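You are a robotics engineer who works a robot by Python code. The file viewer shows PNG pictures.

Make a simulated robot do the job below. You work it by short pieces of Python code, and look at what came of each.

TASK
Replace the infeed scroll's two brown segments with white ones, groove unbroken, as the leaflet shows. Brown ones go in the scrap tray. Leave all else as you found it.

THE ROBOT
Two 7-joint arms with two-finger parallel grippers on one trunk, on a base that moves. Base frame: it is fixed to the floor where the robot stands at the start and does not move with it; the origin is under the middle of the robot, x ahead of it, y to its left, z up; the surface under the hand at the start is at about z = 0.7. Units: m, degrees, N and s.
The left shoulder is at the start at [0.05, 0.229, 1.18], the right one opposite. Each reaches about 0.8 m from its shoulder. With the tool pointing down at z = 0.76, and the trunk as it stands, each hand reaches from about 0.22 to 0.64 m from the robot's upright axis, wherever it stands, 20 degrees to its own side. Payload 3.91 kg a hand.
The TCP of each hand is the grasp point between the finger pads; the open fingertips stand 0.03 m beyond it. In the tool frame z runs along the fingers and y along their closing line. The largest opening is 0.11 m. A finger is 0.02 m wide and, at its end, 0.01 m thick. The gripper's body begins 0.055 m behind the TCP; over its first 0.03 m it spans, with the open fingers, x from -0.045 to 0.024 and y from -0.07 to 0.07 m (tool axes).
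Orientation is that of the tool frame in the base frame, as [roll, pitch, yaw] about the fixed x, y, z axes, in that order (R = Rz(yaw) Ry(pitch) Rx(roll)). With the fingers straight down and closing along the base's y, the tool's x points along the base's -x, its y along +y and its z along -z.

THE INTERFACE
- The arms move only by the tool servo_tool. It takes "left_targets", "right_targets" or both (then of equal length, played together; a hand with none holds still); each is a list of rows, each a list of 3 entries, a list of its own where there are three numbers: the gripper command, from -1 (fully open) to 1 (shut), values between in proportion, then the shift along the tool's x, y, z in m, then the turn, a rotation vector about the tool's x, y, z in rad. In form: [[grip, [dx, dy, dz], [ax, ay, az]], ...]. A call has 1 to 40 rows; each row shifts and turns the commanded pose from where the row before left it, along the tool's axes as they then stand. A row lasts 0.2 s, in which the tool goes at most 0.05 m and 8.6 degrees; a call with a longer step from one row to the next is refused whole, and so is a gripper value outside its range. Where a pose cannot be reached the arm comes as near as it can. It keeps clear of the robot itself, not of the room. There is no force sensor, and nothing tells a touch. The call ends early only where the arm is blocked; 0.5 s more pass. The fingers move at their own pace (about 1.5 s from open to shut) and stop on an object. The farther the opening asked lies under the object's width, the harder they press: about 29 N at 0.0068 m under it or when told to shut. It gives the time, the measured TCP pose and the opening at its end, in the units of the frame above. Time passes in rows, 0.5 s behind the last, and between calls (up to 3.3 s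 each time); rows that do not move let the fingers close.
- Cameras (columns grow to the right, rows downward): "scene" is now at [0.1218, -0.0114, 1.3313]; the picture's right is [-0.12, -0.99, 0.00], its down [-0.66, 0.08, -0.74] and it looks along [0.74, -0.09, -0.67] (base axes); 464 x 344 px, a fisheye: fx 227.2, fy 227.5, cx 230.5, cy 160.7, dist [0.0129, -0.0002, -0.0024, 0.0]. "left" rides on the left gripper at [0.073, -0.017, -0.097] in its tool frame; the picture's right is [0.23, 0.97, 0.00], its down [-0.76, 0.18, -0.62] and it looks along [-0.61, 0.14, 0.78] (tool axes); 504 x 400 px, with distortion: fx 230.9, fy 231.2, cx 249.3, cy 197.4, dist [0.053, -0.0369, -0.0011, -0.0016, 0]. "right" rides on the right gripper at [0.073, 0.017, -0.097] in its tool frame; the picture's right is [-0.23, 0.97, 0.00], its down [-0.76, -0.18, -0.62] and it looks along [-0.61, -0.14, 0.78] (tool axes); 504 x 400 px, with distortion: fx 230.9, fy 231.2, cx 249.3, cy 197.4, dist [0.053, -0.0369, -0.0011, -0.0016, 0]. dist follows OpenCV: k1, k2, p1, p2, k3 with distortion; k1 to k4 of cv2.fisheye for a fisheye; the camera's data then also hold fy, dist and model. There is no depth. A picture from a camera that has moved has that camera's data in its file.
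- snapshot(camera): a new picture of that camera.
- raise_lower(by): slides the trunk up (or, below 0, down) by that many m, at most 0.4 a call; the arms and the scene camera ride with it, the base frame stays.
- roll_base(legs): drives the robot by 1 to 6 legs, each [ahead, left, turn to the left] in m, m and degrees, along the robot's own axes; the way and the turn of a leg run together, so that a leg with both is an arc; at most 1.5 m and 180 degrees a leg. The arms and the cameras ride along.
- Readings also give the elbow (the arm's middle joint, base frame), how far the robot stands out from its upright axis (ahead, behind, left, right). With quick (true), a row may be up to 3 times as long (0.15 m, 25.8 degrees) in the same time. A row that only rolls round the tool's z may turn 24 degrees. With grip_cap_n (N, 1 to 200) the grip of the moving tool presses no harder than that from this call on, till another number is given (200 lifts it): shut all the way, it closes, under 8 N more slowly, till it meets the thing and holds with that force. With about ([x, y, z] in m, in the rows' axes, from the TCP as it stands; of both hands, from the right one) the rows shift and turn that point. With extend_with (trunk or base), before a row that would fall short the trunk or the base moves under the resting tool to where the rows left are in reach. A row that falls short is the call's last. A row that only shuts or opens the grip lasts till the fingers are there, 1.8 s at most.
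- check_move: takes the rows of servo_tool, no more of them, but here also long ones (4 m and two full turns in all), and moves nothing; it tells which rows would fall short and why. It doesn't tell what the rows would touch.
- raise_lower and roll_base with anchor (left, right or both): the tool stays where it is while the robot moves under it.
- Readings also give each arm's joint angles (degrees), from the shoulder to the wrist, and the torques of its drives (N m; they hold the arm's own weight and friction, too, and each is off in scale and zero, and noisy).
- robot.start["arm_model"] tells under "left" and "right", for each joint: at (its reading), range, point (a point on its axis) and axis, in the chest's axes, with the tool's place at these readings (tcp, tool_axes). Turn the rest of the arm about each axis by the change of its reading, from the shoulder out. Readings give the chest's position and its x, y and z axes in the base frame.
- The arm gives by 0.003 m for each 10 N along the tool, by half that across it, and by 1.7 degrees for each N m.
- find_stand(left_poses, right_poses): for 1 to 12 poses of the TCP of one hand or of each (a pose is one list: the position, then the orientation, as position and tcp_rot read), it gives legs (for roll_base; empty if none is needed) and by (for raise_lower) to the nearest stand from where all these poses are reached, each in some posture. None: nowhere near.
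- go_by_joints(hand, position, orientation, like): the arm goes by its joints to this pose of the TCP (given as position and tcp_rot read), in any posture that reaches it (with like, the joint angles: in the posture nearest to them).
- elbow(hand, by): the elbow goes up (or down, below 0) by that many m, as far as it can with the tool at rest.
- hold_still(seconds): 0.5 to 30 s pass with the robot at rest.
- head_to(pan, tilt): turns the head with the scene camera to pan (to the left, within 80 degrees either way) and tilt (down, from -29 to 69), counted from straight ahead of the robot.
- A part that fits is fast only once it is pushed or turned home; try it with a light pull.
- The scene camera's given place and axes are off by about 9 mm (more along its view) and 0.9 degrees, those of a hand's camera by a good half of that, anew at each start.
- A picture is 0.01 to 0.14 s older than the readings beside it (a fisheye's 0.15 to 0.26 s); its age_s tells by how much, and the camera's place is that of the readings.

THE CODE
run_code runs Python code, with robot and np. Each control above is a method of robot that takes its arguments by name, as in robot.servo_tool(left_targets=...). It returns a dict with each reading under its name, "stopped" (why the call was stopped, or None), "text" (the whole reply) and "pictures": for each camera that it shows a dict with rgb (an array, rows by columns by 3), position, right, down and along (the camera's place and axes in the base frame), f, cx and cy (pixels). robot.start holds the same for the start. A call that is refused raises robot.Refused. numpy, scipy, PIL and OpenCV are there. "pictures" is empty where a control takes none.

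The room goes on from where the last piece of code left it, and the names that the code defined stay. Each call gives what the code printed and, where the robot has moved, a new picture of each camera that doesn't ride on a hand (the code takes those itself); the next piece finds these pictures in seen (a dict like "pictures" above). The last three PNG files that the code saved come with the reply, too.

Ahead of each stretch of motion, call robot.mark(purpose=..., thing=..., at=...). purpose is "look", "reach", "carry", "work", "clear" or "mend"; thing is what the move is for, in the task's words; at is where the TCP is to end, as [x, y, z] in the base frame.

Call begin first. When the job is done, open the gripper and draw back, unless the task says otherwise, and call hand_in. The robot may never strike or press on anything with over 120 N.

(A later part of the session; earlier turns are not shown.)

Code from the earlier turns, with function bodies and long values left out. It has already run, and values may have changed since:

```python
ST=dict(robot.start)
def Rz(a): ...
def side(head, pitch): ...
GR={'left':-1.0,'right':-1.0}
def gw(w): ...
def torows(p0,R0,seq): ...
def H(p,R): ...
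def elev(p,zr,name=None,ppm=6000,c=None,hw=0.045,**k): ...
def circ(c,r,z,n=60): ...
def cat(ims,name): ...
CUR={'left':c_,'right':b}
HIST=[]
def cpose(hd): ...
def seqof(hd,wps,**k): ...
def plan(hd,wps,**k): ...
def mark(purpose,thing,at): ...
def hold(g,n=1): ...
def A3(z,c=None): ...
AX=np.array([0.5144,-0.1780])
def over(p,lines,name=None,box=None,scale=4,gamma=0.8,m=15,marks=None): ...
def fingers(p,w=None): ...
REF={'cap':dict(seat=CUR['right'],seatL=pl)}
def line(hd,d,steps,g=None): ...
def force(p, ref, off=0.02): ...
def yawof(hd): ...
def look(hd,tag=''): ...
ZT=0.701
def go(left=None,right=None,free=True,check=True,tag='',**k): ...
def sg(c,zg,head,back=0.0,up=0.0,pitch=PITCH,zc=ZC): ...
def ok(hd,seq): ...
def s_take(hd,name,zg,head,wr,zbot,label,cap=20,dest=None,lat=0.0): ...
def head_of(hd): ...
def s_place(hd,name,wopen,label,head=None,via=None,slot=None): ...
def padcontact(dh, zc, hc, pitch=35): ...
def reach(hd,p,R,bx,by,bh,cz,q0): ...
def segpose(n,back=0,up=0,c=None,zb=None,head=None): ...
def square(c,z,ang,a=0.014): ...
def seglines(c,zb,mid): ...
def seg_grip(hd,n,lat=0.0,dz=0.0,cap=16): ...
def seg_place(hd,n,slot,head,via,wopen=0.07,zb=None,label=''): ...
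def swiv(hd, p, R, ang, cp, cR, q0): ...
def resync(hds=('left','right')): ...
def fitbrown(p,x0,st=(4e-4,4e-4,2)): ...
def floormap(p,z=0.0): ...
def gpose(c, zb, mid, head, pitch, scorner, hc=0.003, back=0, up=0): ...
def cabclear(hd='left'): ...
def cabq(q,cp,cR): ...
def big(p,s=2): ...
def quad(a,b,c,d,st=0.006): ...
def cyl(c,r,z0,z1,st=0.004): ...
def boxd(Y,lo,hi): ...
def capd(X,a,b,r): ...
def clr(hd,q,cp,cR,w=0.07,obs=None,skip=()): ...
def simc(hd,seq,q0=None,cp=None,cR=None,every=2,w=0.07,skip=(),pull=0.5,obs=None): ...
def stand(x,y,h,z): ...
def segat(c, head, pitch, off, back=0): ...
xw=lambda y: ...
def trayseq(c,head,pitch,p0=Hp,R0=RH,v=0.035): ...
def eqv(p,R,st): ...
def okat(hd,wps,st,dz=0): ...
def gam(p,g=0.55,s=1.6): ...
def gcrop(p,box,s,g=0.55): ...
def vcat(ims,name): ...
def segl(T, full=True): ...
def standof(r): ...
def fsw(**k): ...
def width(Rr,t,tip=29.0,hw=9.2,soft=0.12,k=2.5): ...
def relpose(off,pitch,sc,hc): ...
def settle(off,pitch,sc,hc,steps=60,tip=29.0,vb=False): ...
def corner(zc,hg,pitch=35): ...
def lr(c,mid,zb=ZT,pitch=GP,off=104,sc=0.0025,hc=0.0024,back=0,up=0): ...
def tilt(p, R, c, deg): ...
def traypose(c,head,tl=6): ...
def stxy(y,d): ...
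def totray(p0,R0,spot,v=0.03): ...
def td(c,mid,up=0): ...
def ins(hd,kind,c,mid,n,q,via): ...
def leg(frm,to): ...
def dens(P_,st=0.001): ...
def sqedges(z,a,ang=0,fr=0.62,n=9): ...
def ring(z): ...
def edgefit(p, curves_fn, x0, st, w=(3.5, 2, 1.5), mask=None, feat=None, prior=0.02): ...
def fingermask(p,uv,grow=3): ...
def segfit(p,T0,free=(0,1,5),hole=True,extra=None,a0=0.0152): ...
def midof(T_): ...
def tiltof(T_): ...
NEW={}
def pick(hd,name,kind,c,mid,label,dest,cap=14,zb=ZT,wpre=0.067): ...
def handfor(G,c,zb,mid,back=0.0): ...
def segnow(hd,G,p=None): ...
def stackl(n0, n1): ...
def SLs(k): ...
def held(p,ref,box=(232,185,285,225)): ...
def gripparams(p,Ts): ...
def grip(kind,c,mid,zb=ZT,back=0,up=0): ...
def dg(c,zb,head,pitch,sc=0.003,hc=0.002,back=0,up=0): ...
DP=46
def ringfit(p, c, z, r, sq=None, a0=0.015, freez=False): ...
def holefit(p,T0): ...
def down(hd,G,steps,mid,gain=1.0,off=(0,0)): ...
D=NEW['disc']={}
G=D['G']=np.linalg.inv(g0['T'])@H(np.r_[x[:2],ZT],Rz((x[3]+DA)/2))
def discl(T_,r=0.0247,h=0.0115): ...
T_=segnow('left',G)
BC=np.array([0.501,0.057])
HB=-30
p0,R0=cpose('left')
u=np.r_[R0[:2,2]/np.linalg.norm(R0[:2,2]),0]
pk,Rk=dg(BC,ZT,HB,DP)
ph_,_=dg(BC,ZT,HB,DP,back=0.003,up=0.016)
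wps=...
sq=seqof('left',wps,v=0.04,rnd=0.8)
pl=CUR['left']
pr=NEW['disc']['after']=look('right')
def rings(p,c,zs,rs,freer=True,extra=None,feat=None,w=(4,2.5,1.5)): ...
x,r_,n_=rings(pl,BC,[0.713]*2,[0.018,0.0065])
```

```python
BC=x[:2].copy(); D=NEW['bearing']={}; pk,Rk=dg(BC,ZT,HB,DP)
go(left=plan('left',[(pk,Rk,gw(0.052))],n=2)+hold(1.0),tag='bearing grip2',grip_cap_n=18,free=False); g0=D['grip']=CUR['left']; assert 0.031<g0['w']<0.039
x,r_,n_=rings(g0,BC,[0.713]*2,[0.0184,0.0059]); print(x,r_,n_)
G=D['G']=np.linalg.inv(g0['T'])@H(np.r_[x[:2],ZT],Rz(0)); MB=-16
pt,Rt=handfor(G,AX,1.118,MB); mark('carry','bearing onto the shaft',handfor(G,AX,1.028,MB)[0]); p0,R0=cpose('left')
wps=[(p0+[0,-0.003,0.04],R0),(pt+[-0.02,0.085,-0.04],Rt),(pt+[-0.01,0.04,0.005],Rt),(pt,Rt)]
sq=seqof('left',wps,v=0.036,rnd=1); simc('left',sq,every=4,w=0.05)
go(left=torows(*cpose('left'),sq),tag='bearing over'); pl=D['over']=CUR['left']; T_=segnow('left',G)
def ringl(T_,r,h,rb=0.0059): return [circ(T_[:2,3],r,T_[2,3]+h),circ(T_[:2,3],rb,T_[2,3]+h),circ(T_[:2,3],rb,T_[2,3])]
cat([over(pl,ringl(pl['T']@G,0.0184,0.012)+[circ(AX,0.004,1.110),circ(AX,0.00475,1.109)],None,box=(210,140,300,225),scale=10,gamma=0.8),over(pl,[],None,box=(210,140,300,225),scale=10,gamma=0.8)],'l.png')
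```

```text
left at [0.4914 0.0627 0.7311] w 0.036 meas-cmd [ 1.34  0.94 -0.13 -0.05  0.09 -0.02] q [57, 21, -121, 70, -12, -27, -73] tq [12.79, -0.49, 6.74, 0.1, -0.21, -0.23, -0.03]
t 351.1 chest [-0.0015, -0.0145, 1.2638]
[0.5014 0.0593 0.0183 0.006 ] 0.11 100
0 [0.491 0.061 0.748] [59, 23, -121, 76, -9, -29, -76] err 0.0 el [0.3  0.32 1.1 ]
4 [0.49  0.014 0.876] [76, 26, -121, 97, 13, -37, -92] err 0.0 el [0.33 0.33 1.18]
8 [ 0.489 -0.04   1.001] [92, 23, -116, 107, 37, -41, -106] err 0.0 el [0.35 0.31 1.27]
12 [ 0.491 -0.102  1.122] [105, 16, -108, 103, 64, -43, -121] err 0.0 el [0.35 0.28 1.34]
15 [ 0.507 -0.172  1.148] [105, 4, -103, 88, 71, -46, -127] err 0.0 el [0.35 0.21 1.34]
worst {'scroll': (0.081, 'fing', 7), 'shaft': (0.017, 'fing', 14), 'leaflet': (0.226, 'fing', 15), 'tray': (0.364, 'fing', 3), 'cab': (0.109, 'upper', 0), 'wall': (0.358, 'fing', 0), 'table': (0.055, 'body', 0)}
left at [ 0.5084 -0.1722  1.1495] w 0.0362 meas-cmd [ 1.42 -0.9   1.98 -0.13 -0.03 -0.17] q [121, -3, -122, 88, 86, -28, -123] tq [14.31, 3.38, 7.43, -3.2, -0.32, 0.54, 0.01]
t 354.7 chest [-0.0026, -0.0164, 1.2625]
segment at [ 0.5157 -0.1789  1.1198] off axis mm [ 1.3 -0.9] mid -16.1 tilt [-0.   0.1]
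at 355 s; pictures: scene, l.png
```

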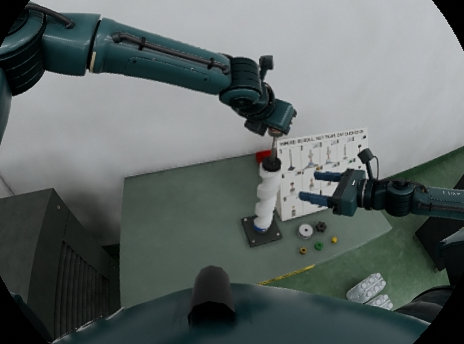

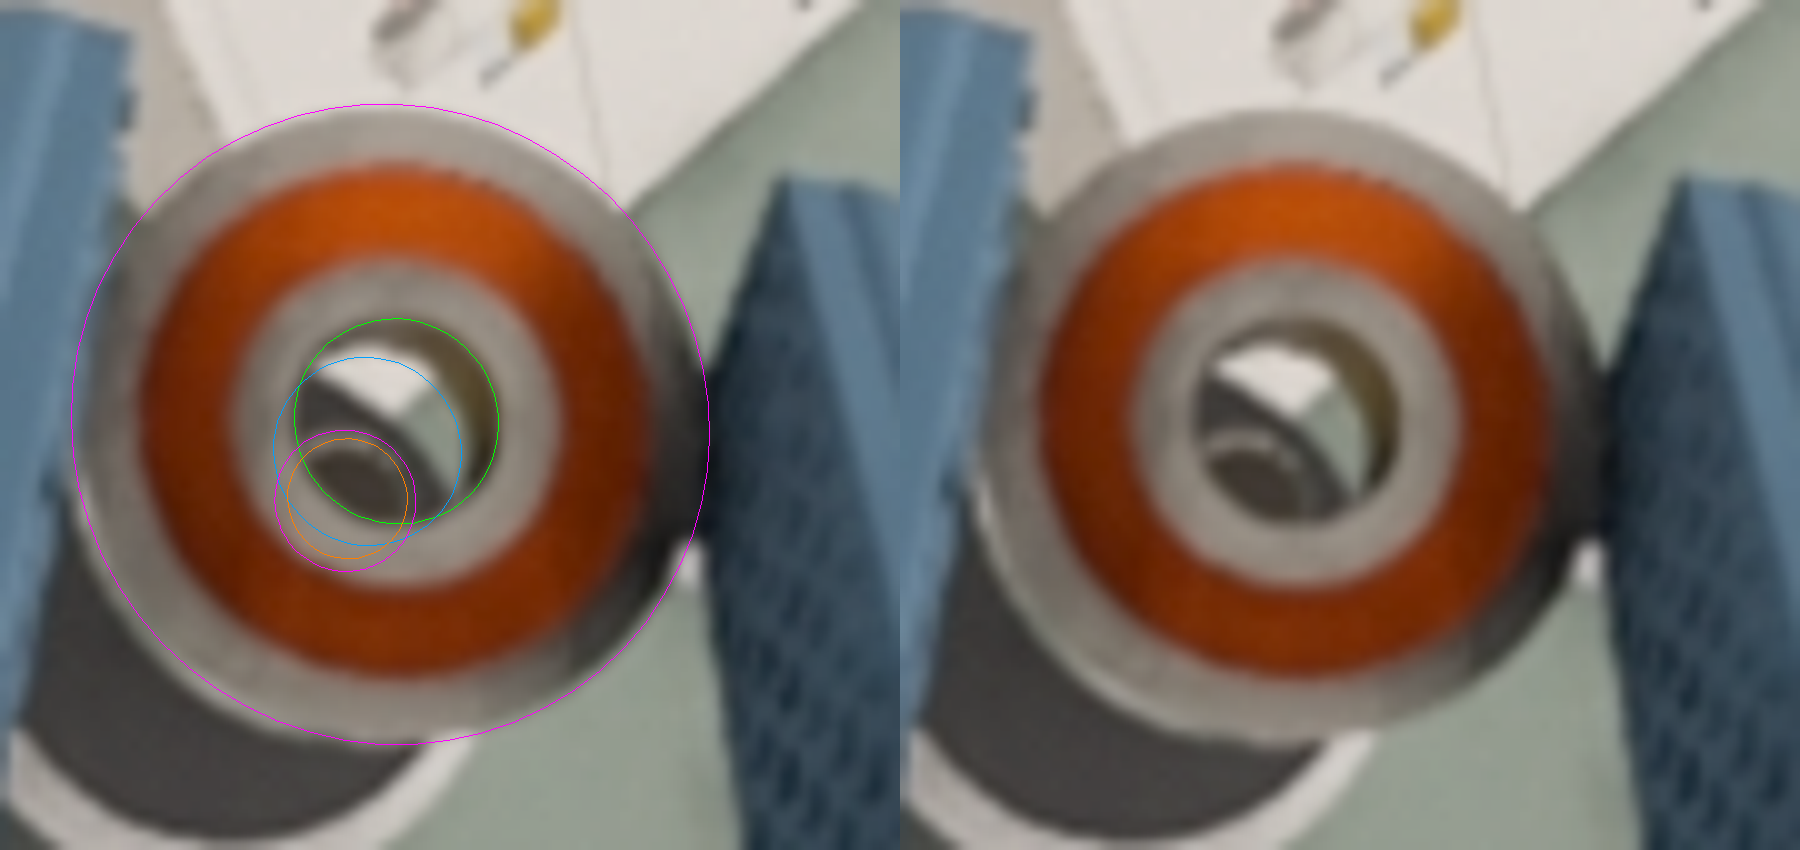

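```python
go(left=down('left',G,[0.004,0.004,0.004,0.006,0.008,0.006],None,1.0,(-0.0002,0.0002)),tag='bearing thread'); pl=D['thread']=CUR['left']; T_=segnow('left',G); print(force(pl,D['over']))
cat([over(pl,ringl(pl['T']@G,0.0184,0.012)+[circ(AX,0.004,1.110),circ(AX,0.00475,T_[2,3]+0.012)],None,box=(210,140,300,225),scale=10,gamma=0.8),over(pl,[],None,box=(210,140,300,225),scale=10,gamma=0.8)],'l.png')
```

```text
segment at [ 0.5157 -0.1789  1.1198] off axis mm [ 1.3 -0.9] mid -16.1 tilt [-0.   0.1]
left at [ 0.5071 -0.1711  1.1165] w 0.0362 meas-cmd [ 0.31  0.01 -1.88 -0.06 -0.07 -0.09] q [118, -4, -126, 88, 77, -25, -114] tq [14.51, 2.55, 7.52, -3.3, -0.17, 0.4, 0.02]
t 356.5 chest [-0.001, -0.0152, 1.2639]
segment at [ 0.5143 -0.1777  1.086 ] off axis mm [-0.1  0.3] mid -16.1 tilt [-0.   0.1]
[-1.1  1.3  0.1]
at 356 s; pictures: scene, l.png
```

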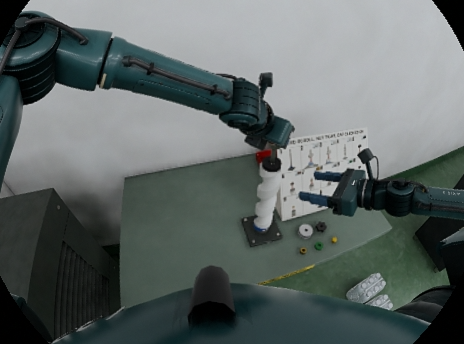

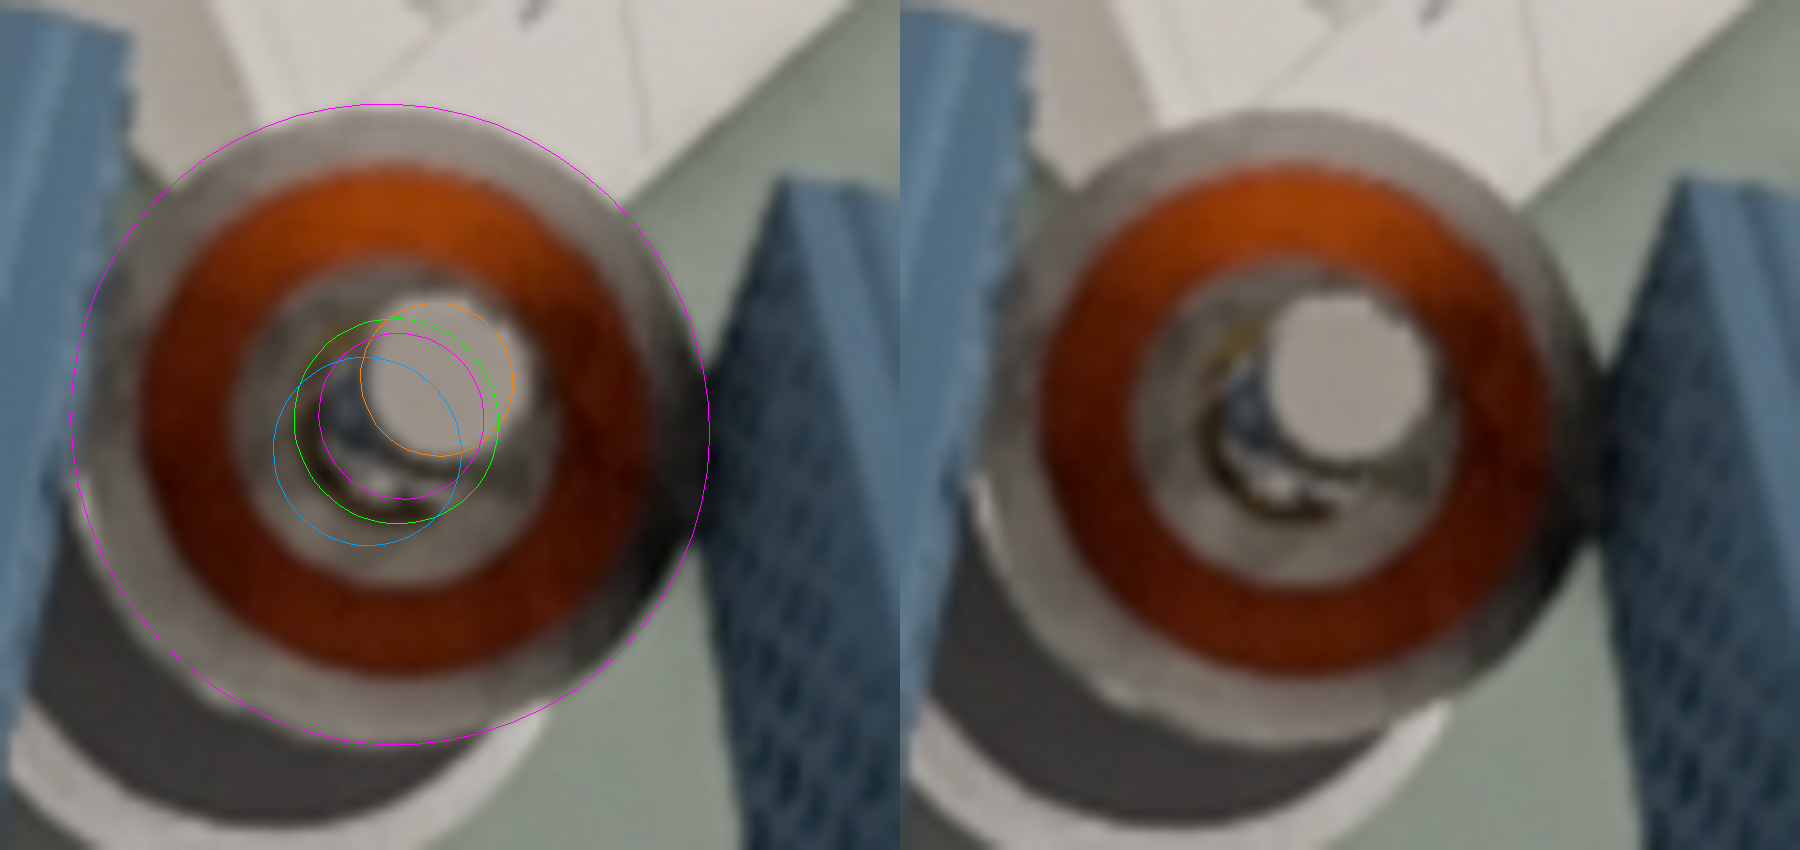

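```python
go(left=down('left',G,[0.003,0.003,0.004,0.005],None,1.0,(-0.0002,-0.0003)),tag='bearing step',free=False); pl=D['step']=CUR['left']; T_=segnow('left',G); f=force(pl,D['thread']); print(f)
x,r_,n_=rings(pl,(pl['T']@G)[:2,3],[(pl['T']@G)[2,3]+0.012]*2,[0.0184,0.0146]); print((x[:2]-(pl['T']@G)[:2,3])*1000,x[2:],r_,n_)
cat([over(pl,ringl(pl['T']@G,0.0184,0.012)+[circ(AX,0.004,1.110),circ(AX,0.0057,1.081)],None,box=(210,140,300,225),scale=10,gamma=0.8),over(pl,[],None,box=(210,140,300,225),scale=10,gamma=0.8)],'l.png')
```

```text
segment at [ 0.5143 -0.1777  1.086 ] off axis mm [-0.1  0.3] mid -16.1 tilt [-0.   0.1]
left at [ 0.507  -0.1718  1.1015] w 0.0362 meas-cmd [ 0.37  0.41 -1.34 -0.18  0.12 -0.12] q [116, -5, -126, 88, 73, -25, -111] tq [14.27, 1.88, 8.0, -3.03, -0.3, 0.25, -0.03]
t 357.6 chest [-0.001, -0.0152, 1.2638]
segment at [ 0.5143 -0.1781  1.0707] off axis mm [-0.1 -0.1] mid -16.1 tilt [0.  0.1]
[ 1.2 -0.4 -0.8]
[ 0.0593 -0.0083] [0.0181 0.0147] 0.1 83
at 358 s; pictures: scene, l.png
```

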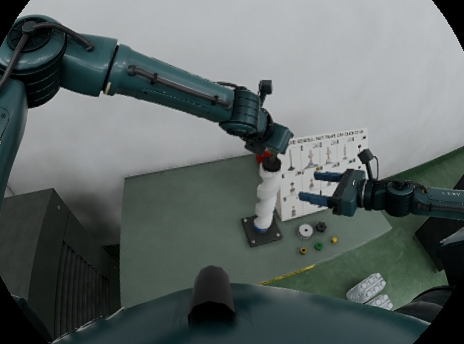

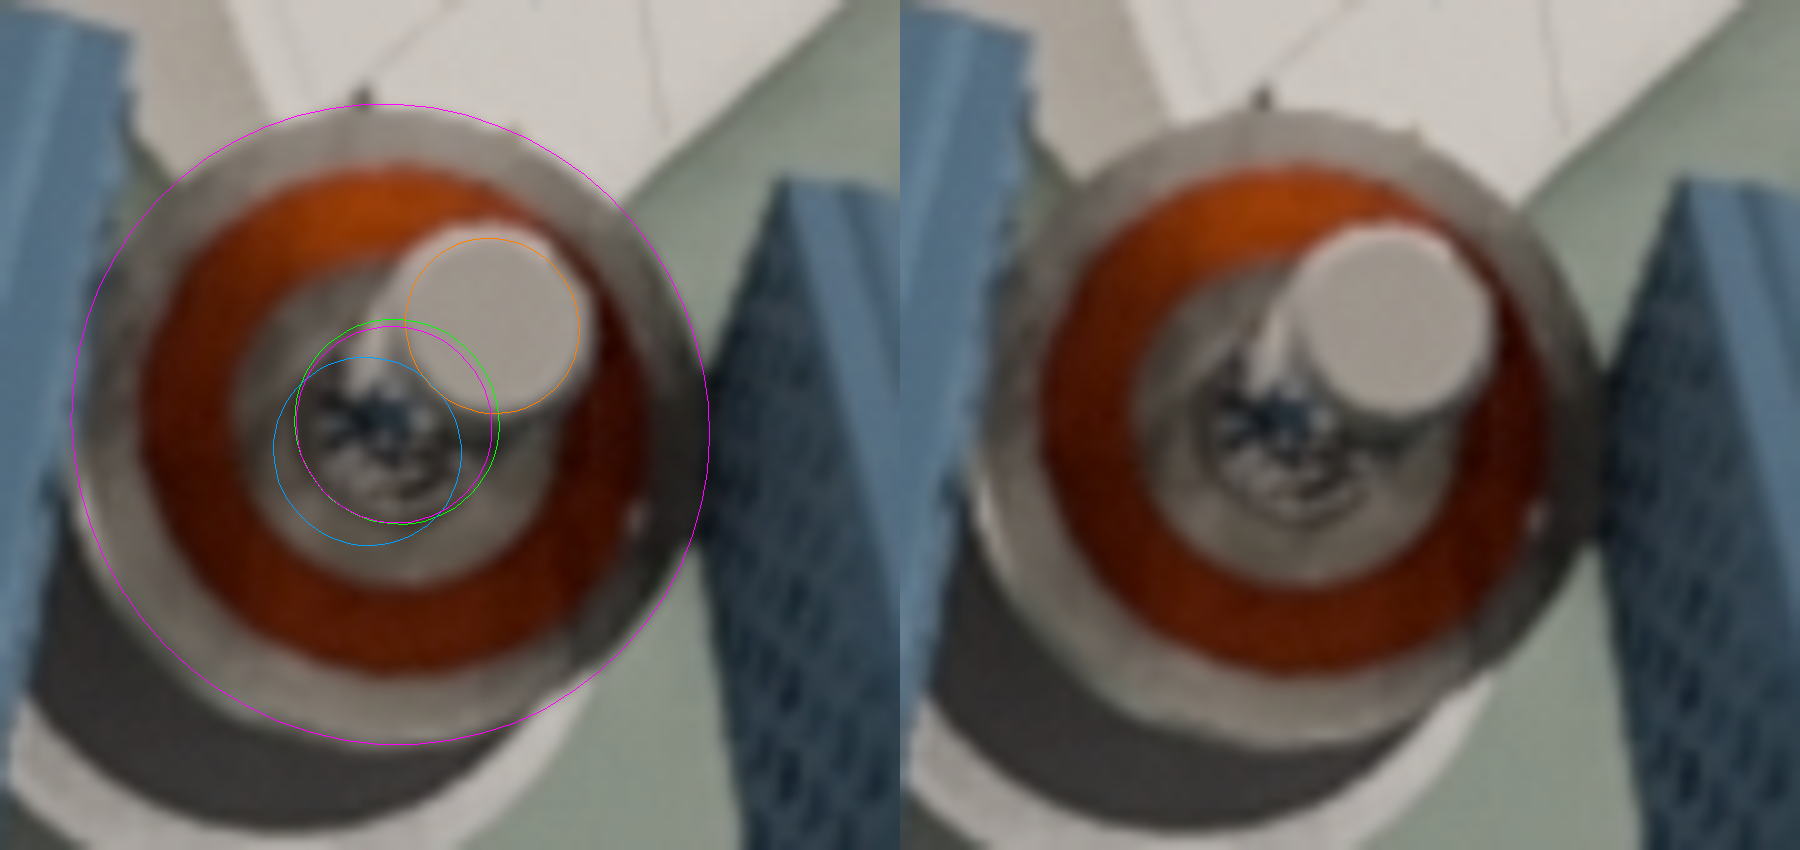

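```python
go(left=down('left',G,[0.007,0.012,0.012,0.007,0.003,0.002],None,0.5,(-0.0001,-0.0002)),tag='bearing seat2',free=False); pl=D['seat']=CUR['left']; T_=segnow('left',G); print(force(pl,D['step'])); pr=look('right')
cat([over(pl,ringl(pl['T']@G,0.0184,0.012),None,box=(200,120,310,225),scale=7.5,gamma=0.8),elev(pr,(0.98,1.07),None,ppm=8500,gamma=0.8,hw=0.05,lines=[circ(AX,0.0184,1.028),circ(AX,0.0184,1.040)])],'l.png')
```

```text
segment at [ 0.5143 -0.1781  1.0707] off axis mm [-0.1 -0.1] mid -16.1 tilt [0.  0.1]
left at [ 0.507  -0.1718  1.0585] w 0.036 meas-cmd [ 0.35  0.65  2.37 -0.14 -0.03 -0.1 ] q [110, -5, -127, 87, 63, -26, -105] tq [13.91, 0.89, 8.46, -3.28, -0.38, 0.32, 0.03]
t 359.0 chest [-0.003, -0.0146, 1.2646]
segment at [ 0.5143 -0.178   1.03  ] off axis mm [-0.1  0. ] mid -16.1 tilt [-0.   0.1]
[ 1.6 -2.1 -1.6]
at 359 s; pictures: scene, l.png
```

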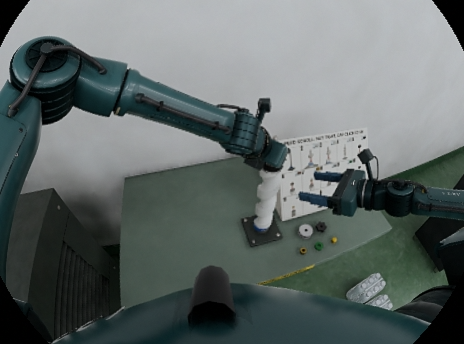

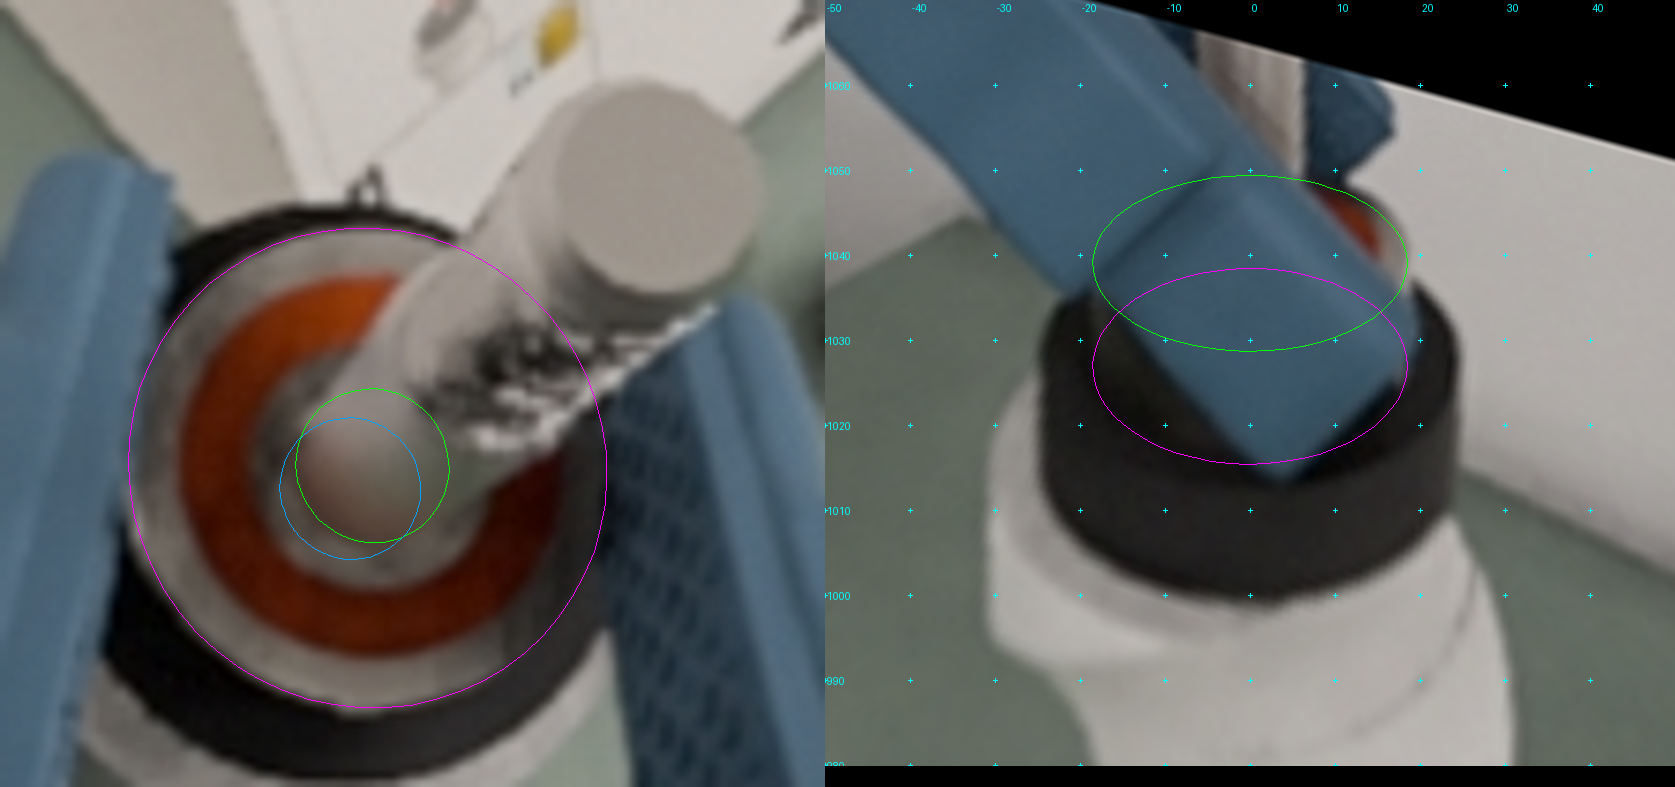

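```python
go(left=line('left',(0,0,-1),[0.002])+hold(GR['left'])+hold(gw(0.056)),tag='bearing free2',free=False)
for n,k in(('washer','seatL'),('spacer','upL'),('pulley','seatL')):
    T_=REF[n][k]['T']; print(n,T_[:3,3],np.degrees(np.arctan2(T_[1,2],T_[0,2])),np.degrees(np.arcsin(-T_[2,2])),REF[n][k]['w'],REF[n][k].get('q'))
for n in('spacer','pulley','washer','nut','cap'): print(n,[k for k in REF.get(n,{})],REF.get(n,{}).get('off'))
SC=np.array([0.3963,-0.3017]); pk=A3(ZT+0.0335,SC); RT_=side(96,90)
sqr=seqof('right',[(np.array([0.40,-0.29,0.93]),side(66,55),gw(0.045)),(pk+[0,0,0.07],RT_,gw(0.04)),(pk+[0,0,0.02],RT_,gw(0.04))],v=0.035,w=8,rnd=0.8); simc('right',sqr,every=1,w=0.045); print(ok('right',sqr))
```

```text
left at [ 0.507  -0.1718  1.0565] w 0.0556 meas-cmd [-0.51 -2.24  1.06 -0.26  0.09 -0.12] q [110, -6, -127, 86, 62, -26, -104] tq [12.7, 2.48, 4.98, -2.82, -0.13, -0.31, 0.0]
t 359.8 chest [-0.0025, -0.0158, 1.2627]
washer [ 0.4417 -0.0648  1.0858] -54.7598497193016 14.81863578714674 0.11 [  43.7   29.7  -68.   117.9 -164.6   35.    37.7]
spacer [ 0.4414 -0.065   1.0859] -54.801570946806685 14.806116543431175 0.11 [  43.8   29.7  -68.1  118.  -164.6   35.    37.9]
pulley [ 0.4415 -0.065   1.0859] -54.79438910243866 14.786901472551584 0.11 [  43.9   29.7  -68.1  118.  -164.6   35.    37.9]
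spacer ['hover', 'hoverL', 'seat', 'seatL', 'off', 'up', 'upL', 'low', 'free'] 0.03344799479788385
pulley ['hover', 'hoverL', 'seat', 'seatL', 'off', 'up', 'upL', 'low', 'free'] 0.03279253077134703
washer ['hover', 'hoverL', 'seat', 'seatL', 'up', 'upL', 'low', 'free'] None
nut ['hover', 'hoverL', 'seat', 'seatL', 'loose', 'lift', 'up', 'upL', 'set', 'free'] None
cap ['seat', 'seatL', 'up', 'upL', 'set', 'free'] None
0 [ 0.412 -0.27   1.02 ] [98, 84, -132, 124, -21, 1, -90] err 0.1 el [ 0.09 -0.55  1.26]
1 [ 0.409 -0.274  0.999] [111, 79, -146, 120, -41, 5, -70] err 0.1 el [ 0.11 -0.55  1.27]
2 [ 0.406 -0.279  0.978] [110, 76, -146, 117, -52, 10, -61] err 0.0 el [ 0.13 -0.54  1.28]
3 [ 0.404 -0.284  0.957] [107, 73, -144, 114, -58, 16, -57] err 0.0 el [ 0.14 -0.54  1.28]
4 [ 0.401 -0.288  0.936] [103, 69, -140, 110, -63, 22, -55] err 0.0 el [ 0.16 -0.53  1.27]
5 [ 0.4   -0.291  0.915] [99, 66, -138, 108, -70, 26, -51] err 0.0 el [ 0.18 -0.52  1.27]
6 [ 0.399 -0.293  0.893] [95, 62, -136, 105, -78, 29, -48] err 0.0 el [ 0.2  -0.51  1.26]
7 [ 0.398 -0.295  0.871] [92, 58, -134, 103, -85, 32, -45] err 0.0 el [ 0.22 -0.5   1.25]
8 [ 0.398 -0.298  0.849] [88, 54, -132, 100, -92, 36, -43] err 0.0 el [ 0.23 -0.49  1.24]
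9 [ 0.397 -0.3    0.828] [84, 50, -131, 97, -98, 40, -41] err 0.0 el [ 0.25 -0.48  1.23]
10 [ 0.396 -0.301  0.803] [80, 46, -129, 94, -103, 44, -41] err 0.0 el [ 0.26 -0.46  1.21]
11 [ 0.396 -0.302  0.772] [74, 44, -127, 88, -105, 43, -42] err 0.0 el [ 0.26 -0.45  1.19]
12 [ 0.396 -0.302  0.754] [70, 43, -124, 85, -106, 42, -43] err 0.0 el [ 0.26 -0.45  1.17]
worst {'scroll': (0.065, 'cam', 10), 'shaft': (0.087, 'cam', 9), 'leaflet': (0.103, 'fing', 12), 'tray': (0.303, 'body', 12), 'cab': (0.653, 'upper', 0), 'wall': (0.467, 'body', 9), 'table': (0.109, 'body', 12)}
OK
at 360 s; pictures: scene
```

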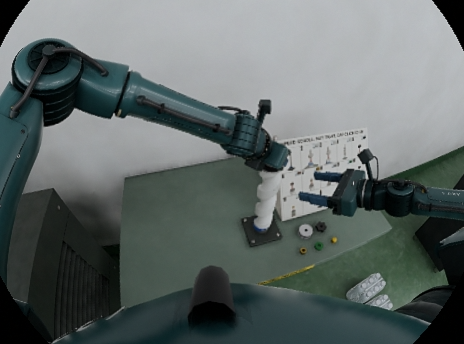

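```python
T_=REF['nut']['seatL']['T']; print(T_[:3,3],REF['nut']['seatL']['w'] if 'w' in REF['nut']['seatL'] else '')
sqr=seqof('right',[(np.array([0.41,-0.283,0.99]),side(66,33),gw(0.055)),(np.array([0.40,-0.295,0.89]),side(90,62),gw(0.04)),(pk+[0,0,0.06],RT_,gw(0.04)),(pk+[0,0,0.018],RT_,gw(0.04))],v=0.035,w=8.2,rnd=0.8); simc('right',sqr,every=2,w=0.045); print(ok('right',sqr))
p0,R0=cpose('left'); u=np.r_[R0[:2,2]/np.linalg.norm(R0[:2,2]),0]; PV=(np.array([0.4415,-0.065,1.086]),side(-55,15))
sql=seqof('left',[(p0-u*0.05+[0,0,0.012],R0),PV+(-1,)],v=0.025,w=6,rnd=0.6); simc('left',sql,every=2); print(ok('left',sql))
```

```text
[ 0.4416 -0.0652  1.0869] 0.11
0 [ 0.413 -0.27   1.024] [74, 85, -106, 123, -27, 4, -85] err 0.0 el [ 0.08 -0.55  1.24]
2 [ 0.411 -0.279  0.999] [74, 82, -105, 112, -31, 24, -88] err 0.0 el [ 0.1  -0.55  1.24]
4 [ 0.407 -0.286  0.964] [76, 76, -107, 105, -43, 34, -84] err 0.0 el [ 0.13 -0.54  1.23]
6 [ 0.403 -0.291  0.922] [77, 70, -110, 101, -59, 40, -78] err 0.0 el [ 0.16 -0.53  1.23]
8 [ 0.4   -0.296  0.878] [77, 62, -113, 97, -74, 44, -70] err 0.0 el [ 0.19 -0.51  1.22]
10 [ 0.398 -0.299  0.827] [74, 54, -117, 95, -96, 46, -53] err 0.0 el [ 0.23 -0.49  1.2 ]
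12 [ 0.396 -0.302  0.769] [67, 46, -117, 87, -109, 48, -44] err 0.0 el [ 0.25 -0.46  1.17]
13 [ 0.396 -0.302  0.752] [64, 45, -115, 84, -109, 46, -45] err 0.0 el [ 0.25 -0.45  1.15]
worst {'scroll': (0.065, 'cam', 13), 'shaft': (0.09, 'cam', 10), 'leaflet': (0.103, 'fing', 13), 'tray': (0.303, 'body', 13), 'cab': (0.653, 'upper', 0), 'wall': (0.465, 'body', 7), 'table': (0.107, 'body', 13)}
OK
0 [ 0.499 -0.164  1.059] [109, -2, -125, 90, 59, -29, -104] err 0.0 el [0.35 0.18 1.35]
2 [ 0.472 -0.133  1.069] [108, 7, -120, 102, 49, -35, -100] err 0.0 el [0.35 0.23 1.35]
4 [ 0.46  -0.108  1.075] [98, 19, -114, 112, 26, -39, -95] err 0.0 el [0.35 0.29 1.3 ]
6 [ 0.45  -0.083  1.081] [87, 29, -108, 118, 5, -37, -93] err 0.0 el [0.33 0.34 1.24]
8 [ 0.442 -0.065  1.086] [78, 36, -103, 121, -9, -32, -92] err 0.0 el [0.31 0.38 1.2 ]
worst {'scroll': (0.102, 'fing', 0), 'shaft': (0.026, 'fing', 0), 'leaflet': (0.179, 'fing', 0), 'tray': (0.378, 'fing', 0), 'cab': (0.159, 'upper', 8), 'wall': (0.364, 'fing', 0), 'table': (0.356, 'body', 8)}
OK
at 360 s; pictures: scene
```

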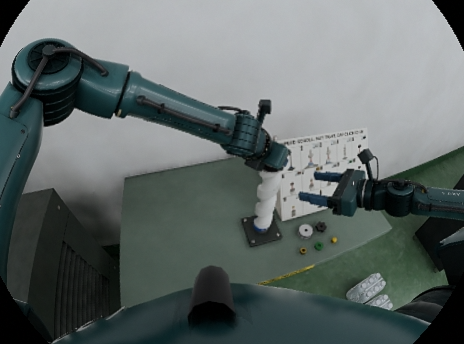

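```python
mark('reach','brass spacer',pk)
go(left=torows(*cpose('left'),sql),right=torows(*cpose('right'),sqr),tag='spacer hover2'); pr=CUR['right']; pl=NEW['bearing']['after']=CUR['left']
x,r_,n_=rings(pr,SC,[0.713]*2,[0.010,0.006]); print(x,r_,n_)
cat([over(pr,[circ(x[:2],x[2],0.713),circ(x[:2],x[3],0.713),circ(x[:2],x[2],0.701)]+fingers(pr),None,box=(200,80,320,190),scale=7,gamma=0.8),elev(pl,(1.0,1.09),None,ppm=8500,gamma=0.8,hw=0.035),elev(REF['spacer']['upL'],(1.0,1.09),None,ppm=8500,gamma=0.8,hw=0.03)],'l.png')
```

```text
left at [ 0.442  -0.0635  1.0861] w 0.1099 meas-cmd [0.51 1.64 0.08 0.28 0.28 0.15] q [84, 35, -110, 120, -15, -34, -82] tq [12.19, -0.5, 9.8, 0.19, -0.48, -0.07, -0.04]
right at [ 0.3984 -0.3006  0.7506] w 0.0402 meas-cmd [ 2.28  1.15 -2.05 -0.05  0.04 -0.06] q [69, 42, -124, 83, -105, 42, -44] tq [10.1, 1.84, 3.54, 0.85, -0.19, -0.12, 0.02]
t 363.1 chest [-0.0019, -0.0154, 1.2658]
[ 0.3972 -0.3005  0.0104  0.0059] 0.01 120
at 363 s; pictures: scene, l.png
```

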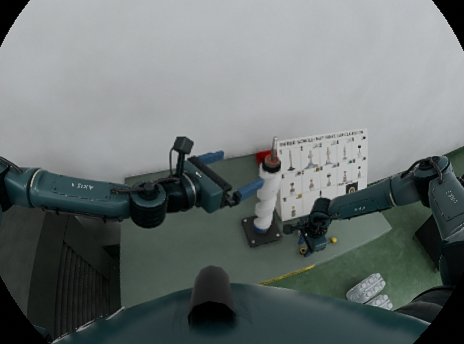

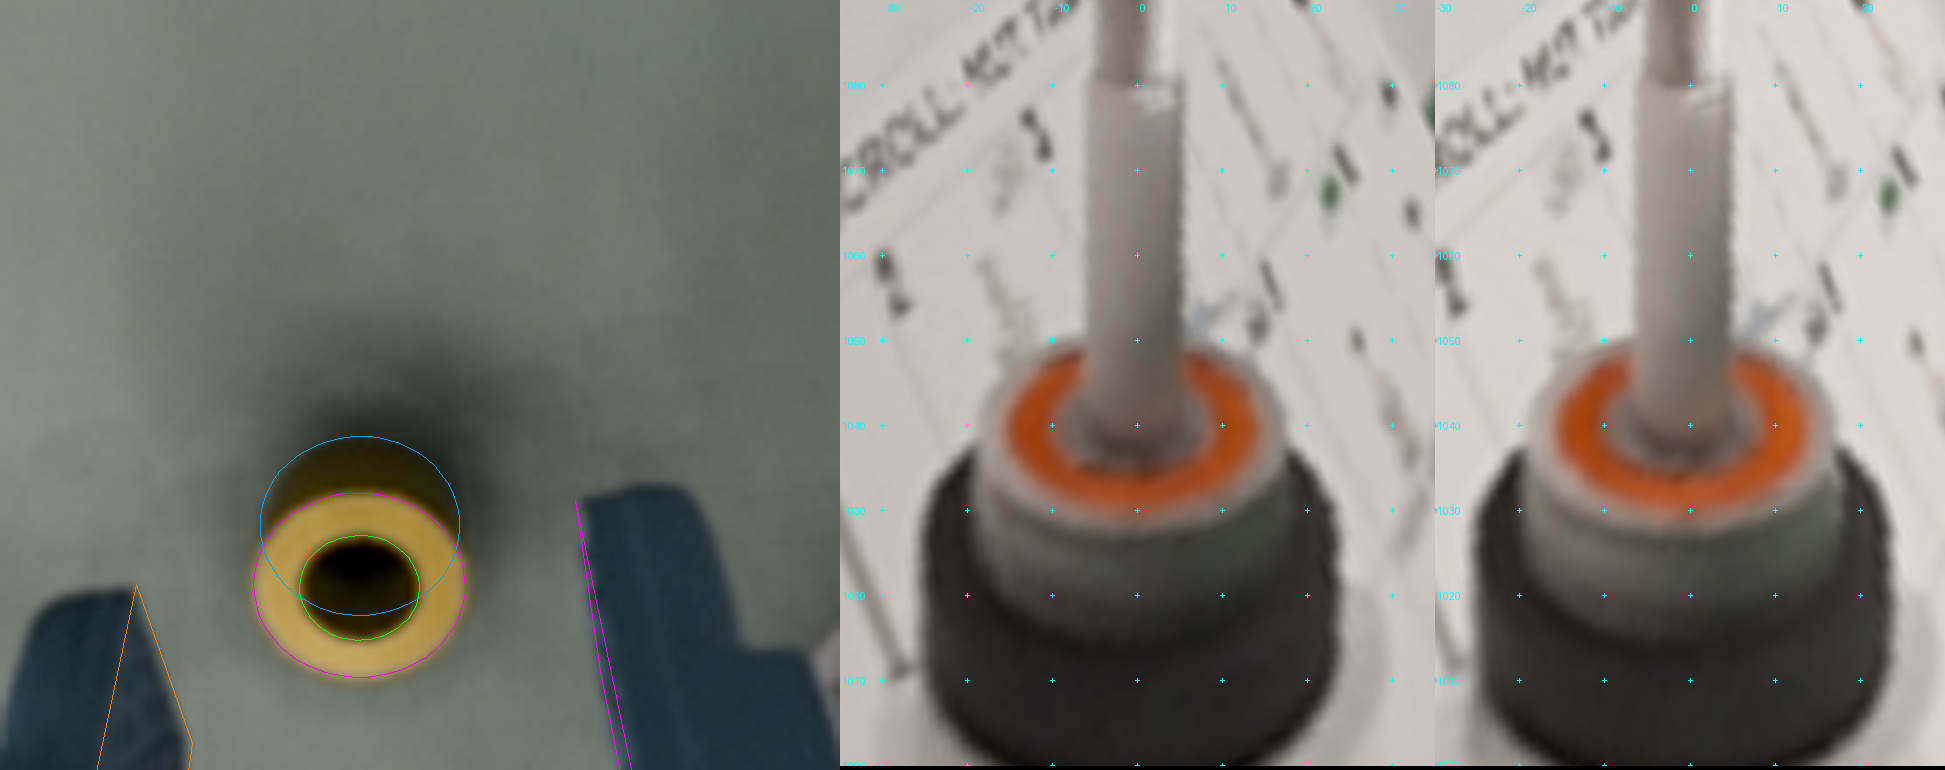

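```python
RT_=side(96,90)
def t_pick(name,c,h,rs,wpre,wr,label,zseat,cap=18,off=0.0325,psi=96,feat=None):
    D=NEW[name]={}; D['hover']=CUR['right']; pk=A3(ZT+off,c); R=side(psi,90)
    go(right=plan('right',[(pk,R,gw(wpre))],v=0.012,ease=False)+hold(1.0),tag=name+' grip2',grip_cap_n=cap,free=False); g0=D['grip']=CUR['right']
    assert wr[0]<g0['w']<wr[1]
    x,r_,n_=rings(g0,c,[ZT+h]*len(rs),rs,feat=feat); print('in grip',x,r_,n_)
    G=D['G']=np.linalg.inv(g0['T'])@H(np.r_[x[:2],ZT],Rz(0)); print('in hand',np.round(G[:3,3]*1000,1))
    mark('carry',label,handfor(G,AX,zseat,0)[0]); return G
def t_carry(name,zb=1.118,a1=None):
    G=NEW[name]['G']; p0,R0=cpose('right'); pt,Rt=handfor(G,AX,zb,0 if a1 is None else a1)
    wps=[(p0+[0,0,0.05],R0),(np.array([0.5*(0.47+p0[0]),0.4*(-0.27)+0.6*p0[1]-0.01,1.03]),Rt),(np.array([0.49,-0.245,pt[2]+0.008]),Rt),(pt+[0,0,0.006],Rt),(pt,Rt)]
    sq=seqof('right',wps,v=0.038,w=8.4,rnd=0.7); simc('right',sq,every=0,w=ST['right_grip_width'])
    go(right=torows(*cpose('right'),sq),tag=name+' over'); NEW[name]['over']=CUR['right']; NEW[name]['overL']=look('left'); return segnow('right',G)
def t_view(name,r,h,rb=0.0059,zr=(1.085,1.15),box=(205,95,305,200),sc=8,gamma=0.8):
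    pr,pl=CUR['right'],CUR['left']; T_=pr['T']@NEW[name]['G']; L_=ringl(T_,r,h,rb)+[circ(T_[:2,3],r,T_[2,3])]; S_=[circ(AX,0.004,1.110),circ(AX,0.0057,1.081)]
    cat([over(pr,L_+S_,None,box=box,scale=sc,gamma=gamma),elev(pl,zr,None,ppm=12000,gamma=gamma,hw=0.04,lines=[L_[0],L_[3]]+S_)],'l.png')
G=t_pick('spacer',x[:2],0.012,[0.0104,0.0059],0.036,(0.018,0.023),'brass spacer onto the shaft',1.040)
T_=t_carry('spacer'); t_view('spacer',0.0104,0.012)
```

```text
right at [ 0.3972 -0.3005  0.7335] w 0.0202 meas-cmd [-0.96 -1.09  0.5  -0.01  0.07 -0.09] q [67, 41, -124, 80, -105, 40, -44] tq [10.38, 1.41, 3.71, 0.6, -0.1, -0.05, -0.01]
t 364.9 chest [-0.0019, -0.0155, 1.2658]
in grip [ 0.3963 -0.3008  0.0104  0.0059] 0.02 89
in hand [ 0.7  0.2 33. ]
14 [ 0.514 -0.179  1.151] [105, 32, -99, 84, -77, 91, -46] err 0.0 el [ 0.31 -0.4   1.33]
worst {'scroll': (0.058, 'cam', 2), 'shaft': (0.011, 'fing', 14), 'leaflet': (0.112, 'body', 0), 'tray': (0.301, 'body', 0), 'cab': (0.601, 'cam', 14), 'wall': (0.342, 'body', 14), 'table': (0.106, 'body', 0)}
right at [ 0.5126 -0.1796  1.1508] w 0.0202 meas-cmd [-2.21 -1.1  -0.28  0.02  0.09 -0.1 ] q [110, 32, -106, 85, -73, 87, -46] tq [13.42, -0.38, 6.18, -1.68, -0.19, -0.13, 0.01]
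t 368.3 chest [-0.0018, -0.0157, 1.2657]
segment at [ 0.5124 -0.179   1.1177] off axis mm [-2. -1.] mid -0.1 tilt [ 0.1 -0. ]
at 368 s; pictures: scene, l.png
```

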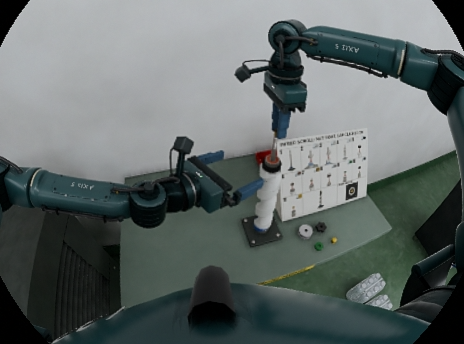

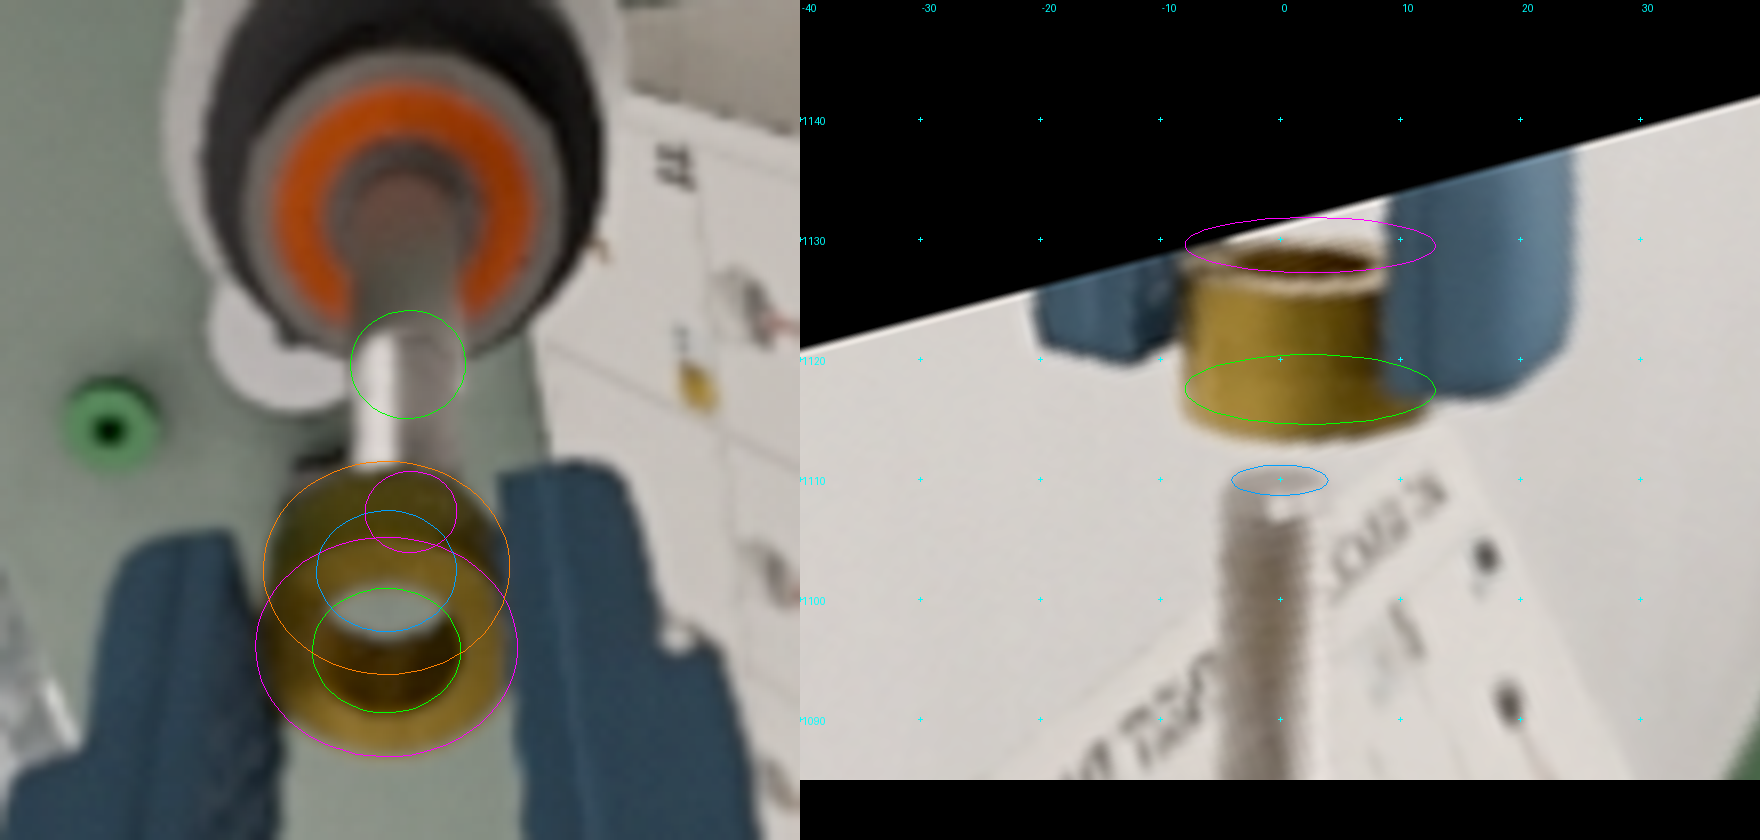

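```python
import inspect
G=NEW['spacer']['G']
mark('carry','brass spacer',handfor(G,AX,1.040,0)[0])
go(right=down('right',G,[0.0015,0.003],None,1.0,(-0.0003,0)),tag='spacer tip')
look('left'); segnow('right',G)
t_view('spacer',0.0104,0.012)
```

```text
segment at [ 0.5124 -0.179   1.1177] off axis mm [-2. -1.] mid -0.1 tilt [ 0.1 -0. ]
right at [ 0.5146 -0.179   1.1465] w 0.0202 meas-cmd [ 0.43 -0.86  0.51  0.03  0.02  0.  ] q [109, 31, -106, 84, -73, 86, -47] tq [13.25, -0.75, 5.97, -1.76, -0.11, -0.06, 0.02]
t 369.2 chest [-0.0019, -0.0156, 1.2657]
segment at [ 0.5148 -0.1785  1.1137] off axis mm [ 0.4 -0.5] mid -0.0 tilt [ 0. -0.]
at 369 s; pictures: scene, l.png
```

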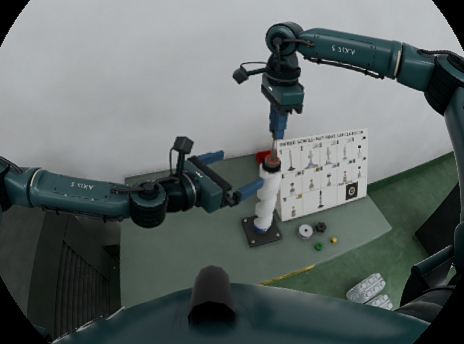

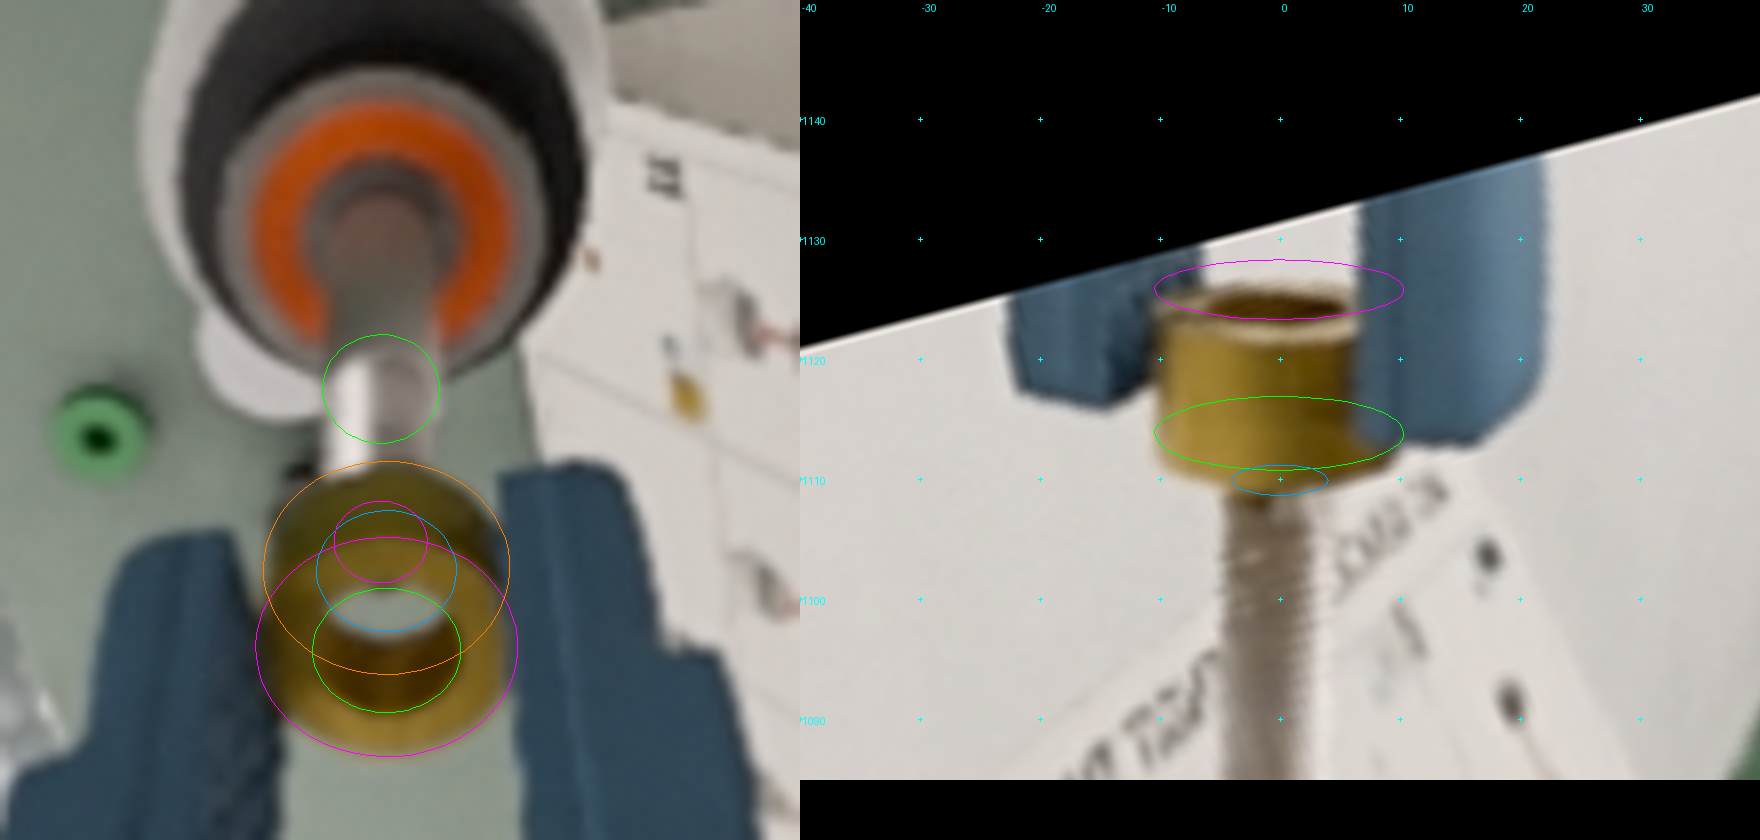

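```python
go(right=down('right',G,[0.002,0.004,0.006,0.008,0.008],None,1.0,(-0.0002,0.0004)),tag='spacer thread',free=False)
look('left'); segnow('right',G); print(force(CUR['right'],HIST[-2]))
t_view('spacer',0.0104,0.012,zr=(1.06,1.125))
```

```text
segment at [ 0.5148 -0.1785  1.1137] off axis mm [ 0.4 -0.5] mid -0.0 tilt [ 0. -0.]
right at [ 0.514  -0.1781  1.1185] w 0.0202 meas-cmd [-0.02 -1.31  1.13 -0.03  0.03  0.01] q [106, 32, -107, 85, -75, 84, -46] tq [13.41, -0.69, 5.83, -1.32, -0.18, -0.04, 0.02]
t 370.6 chest [-0.0018, -0.0154, 1.2657]
segment at [ 0.514  -0.1781  1.0862] off axis mm [-0.4 -0.1] mid -0.0 tilt [0. 0.]
[ 0.1 -0.2 -0.2]
at 371 s; pictures: scene, l.png
```

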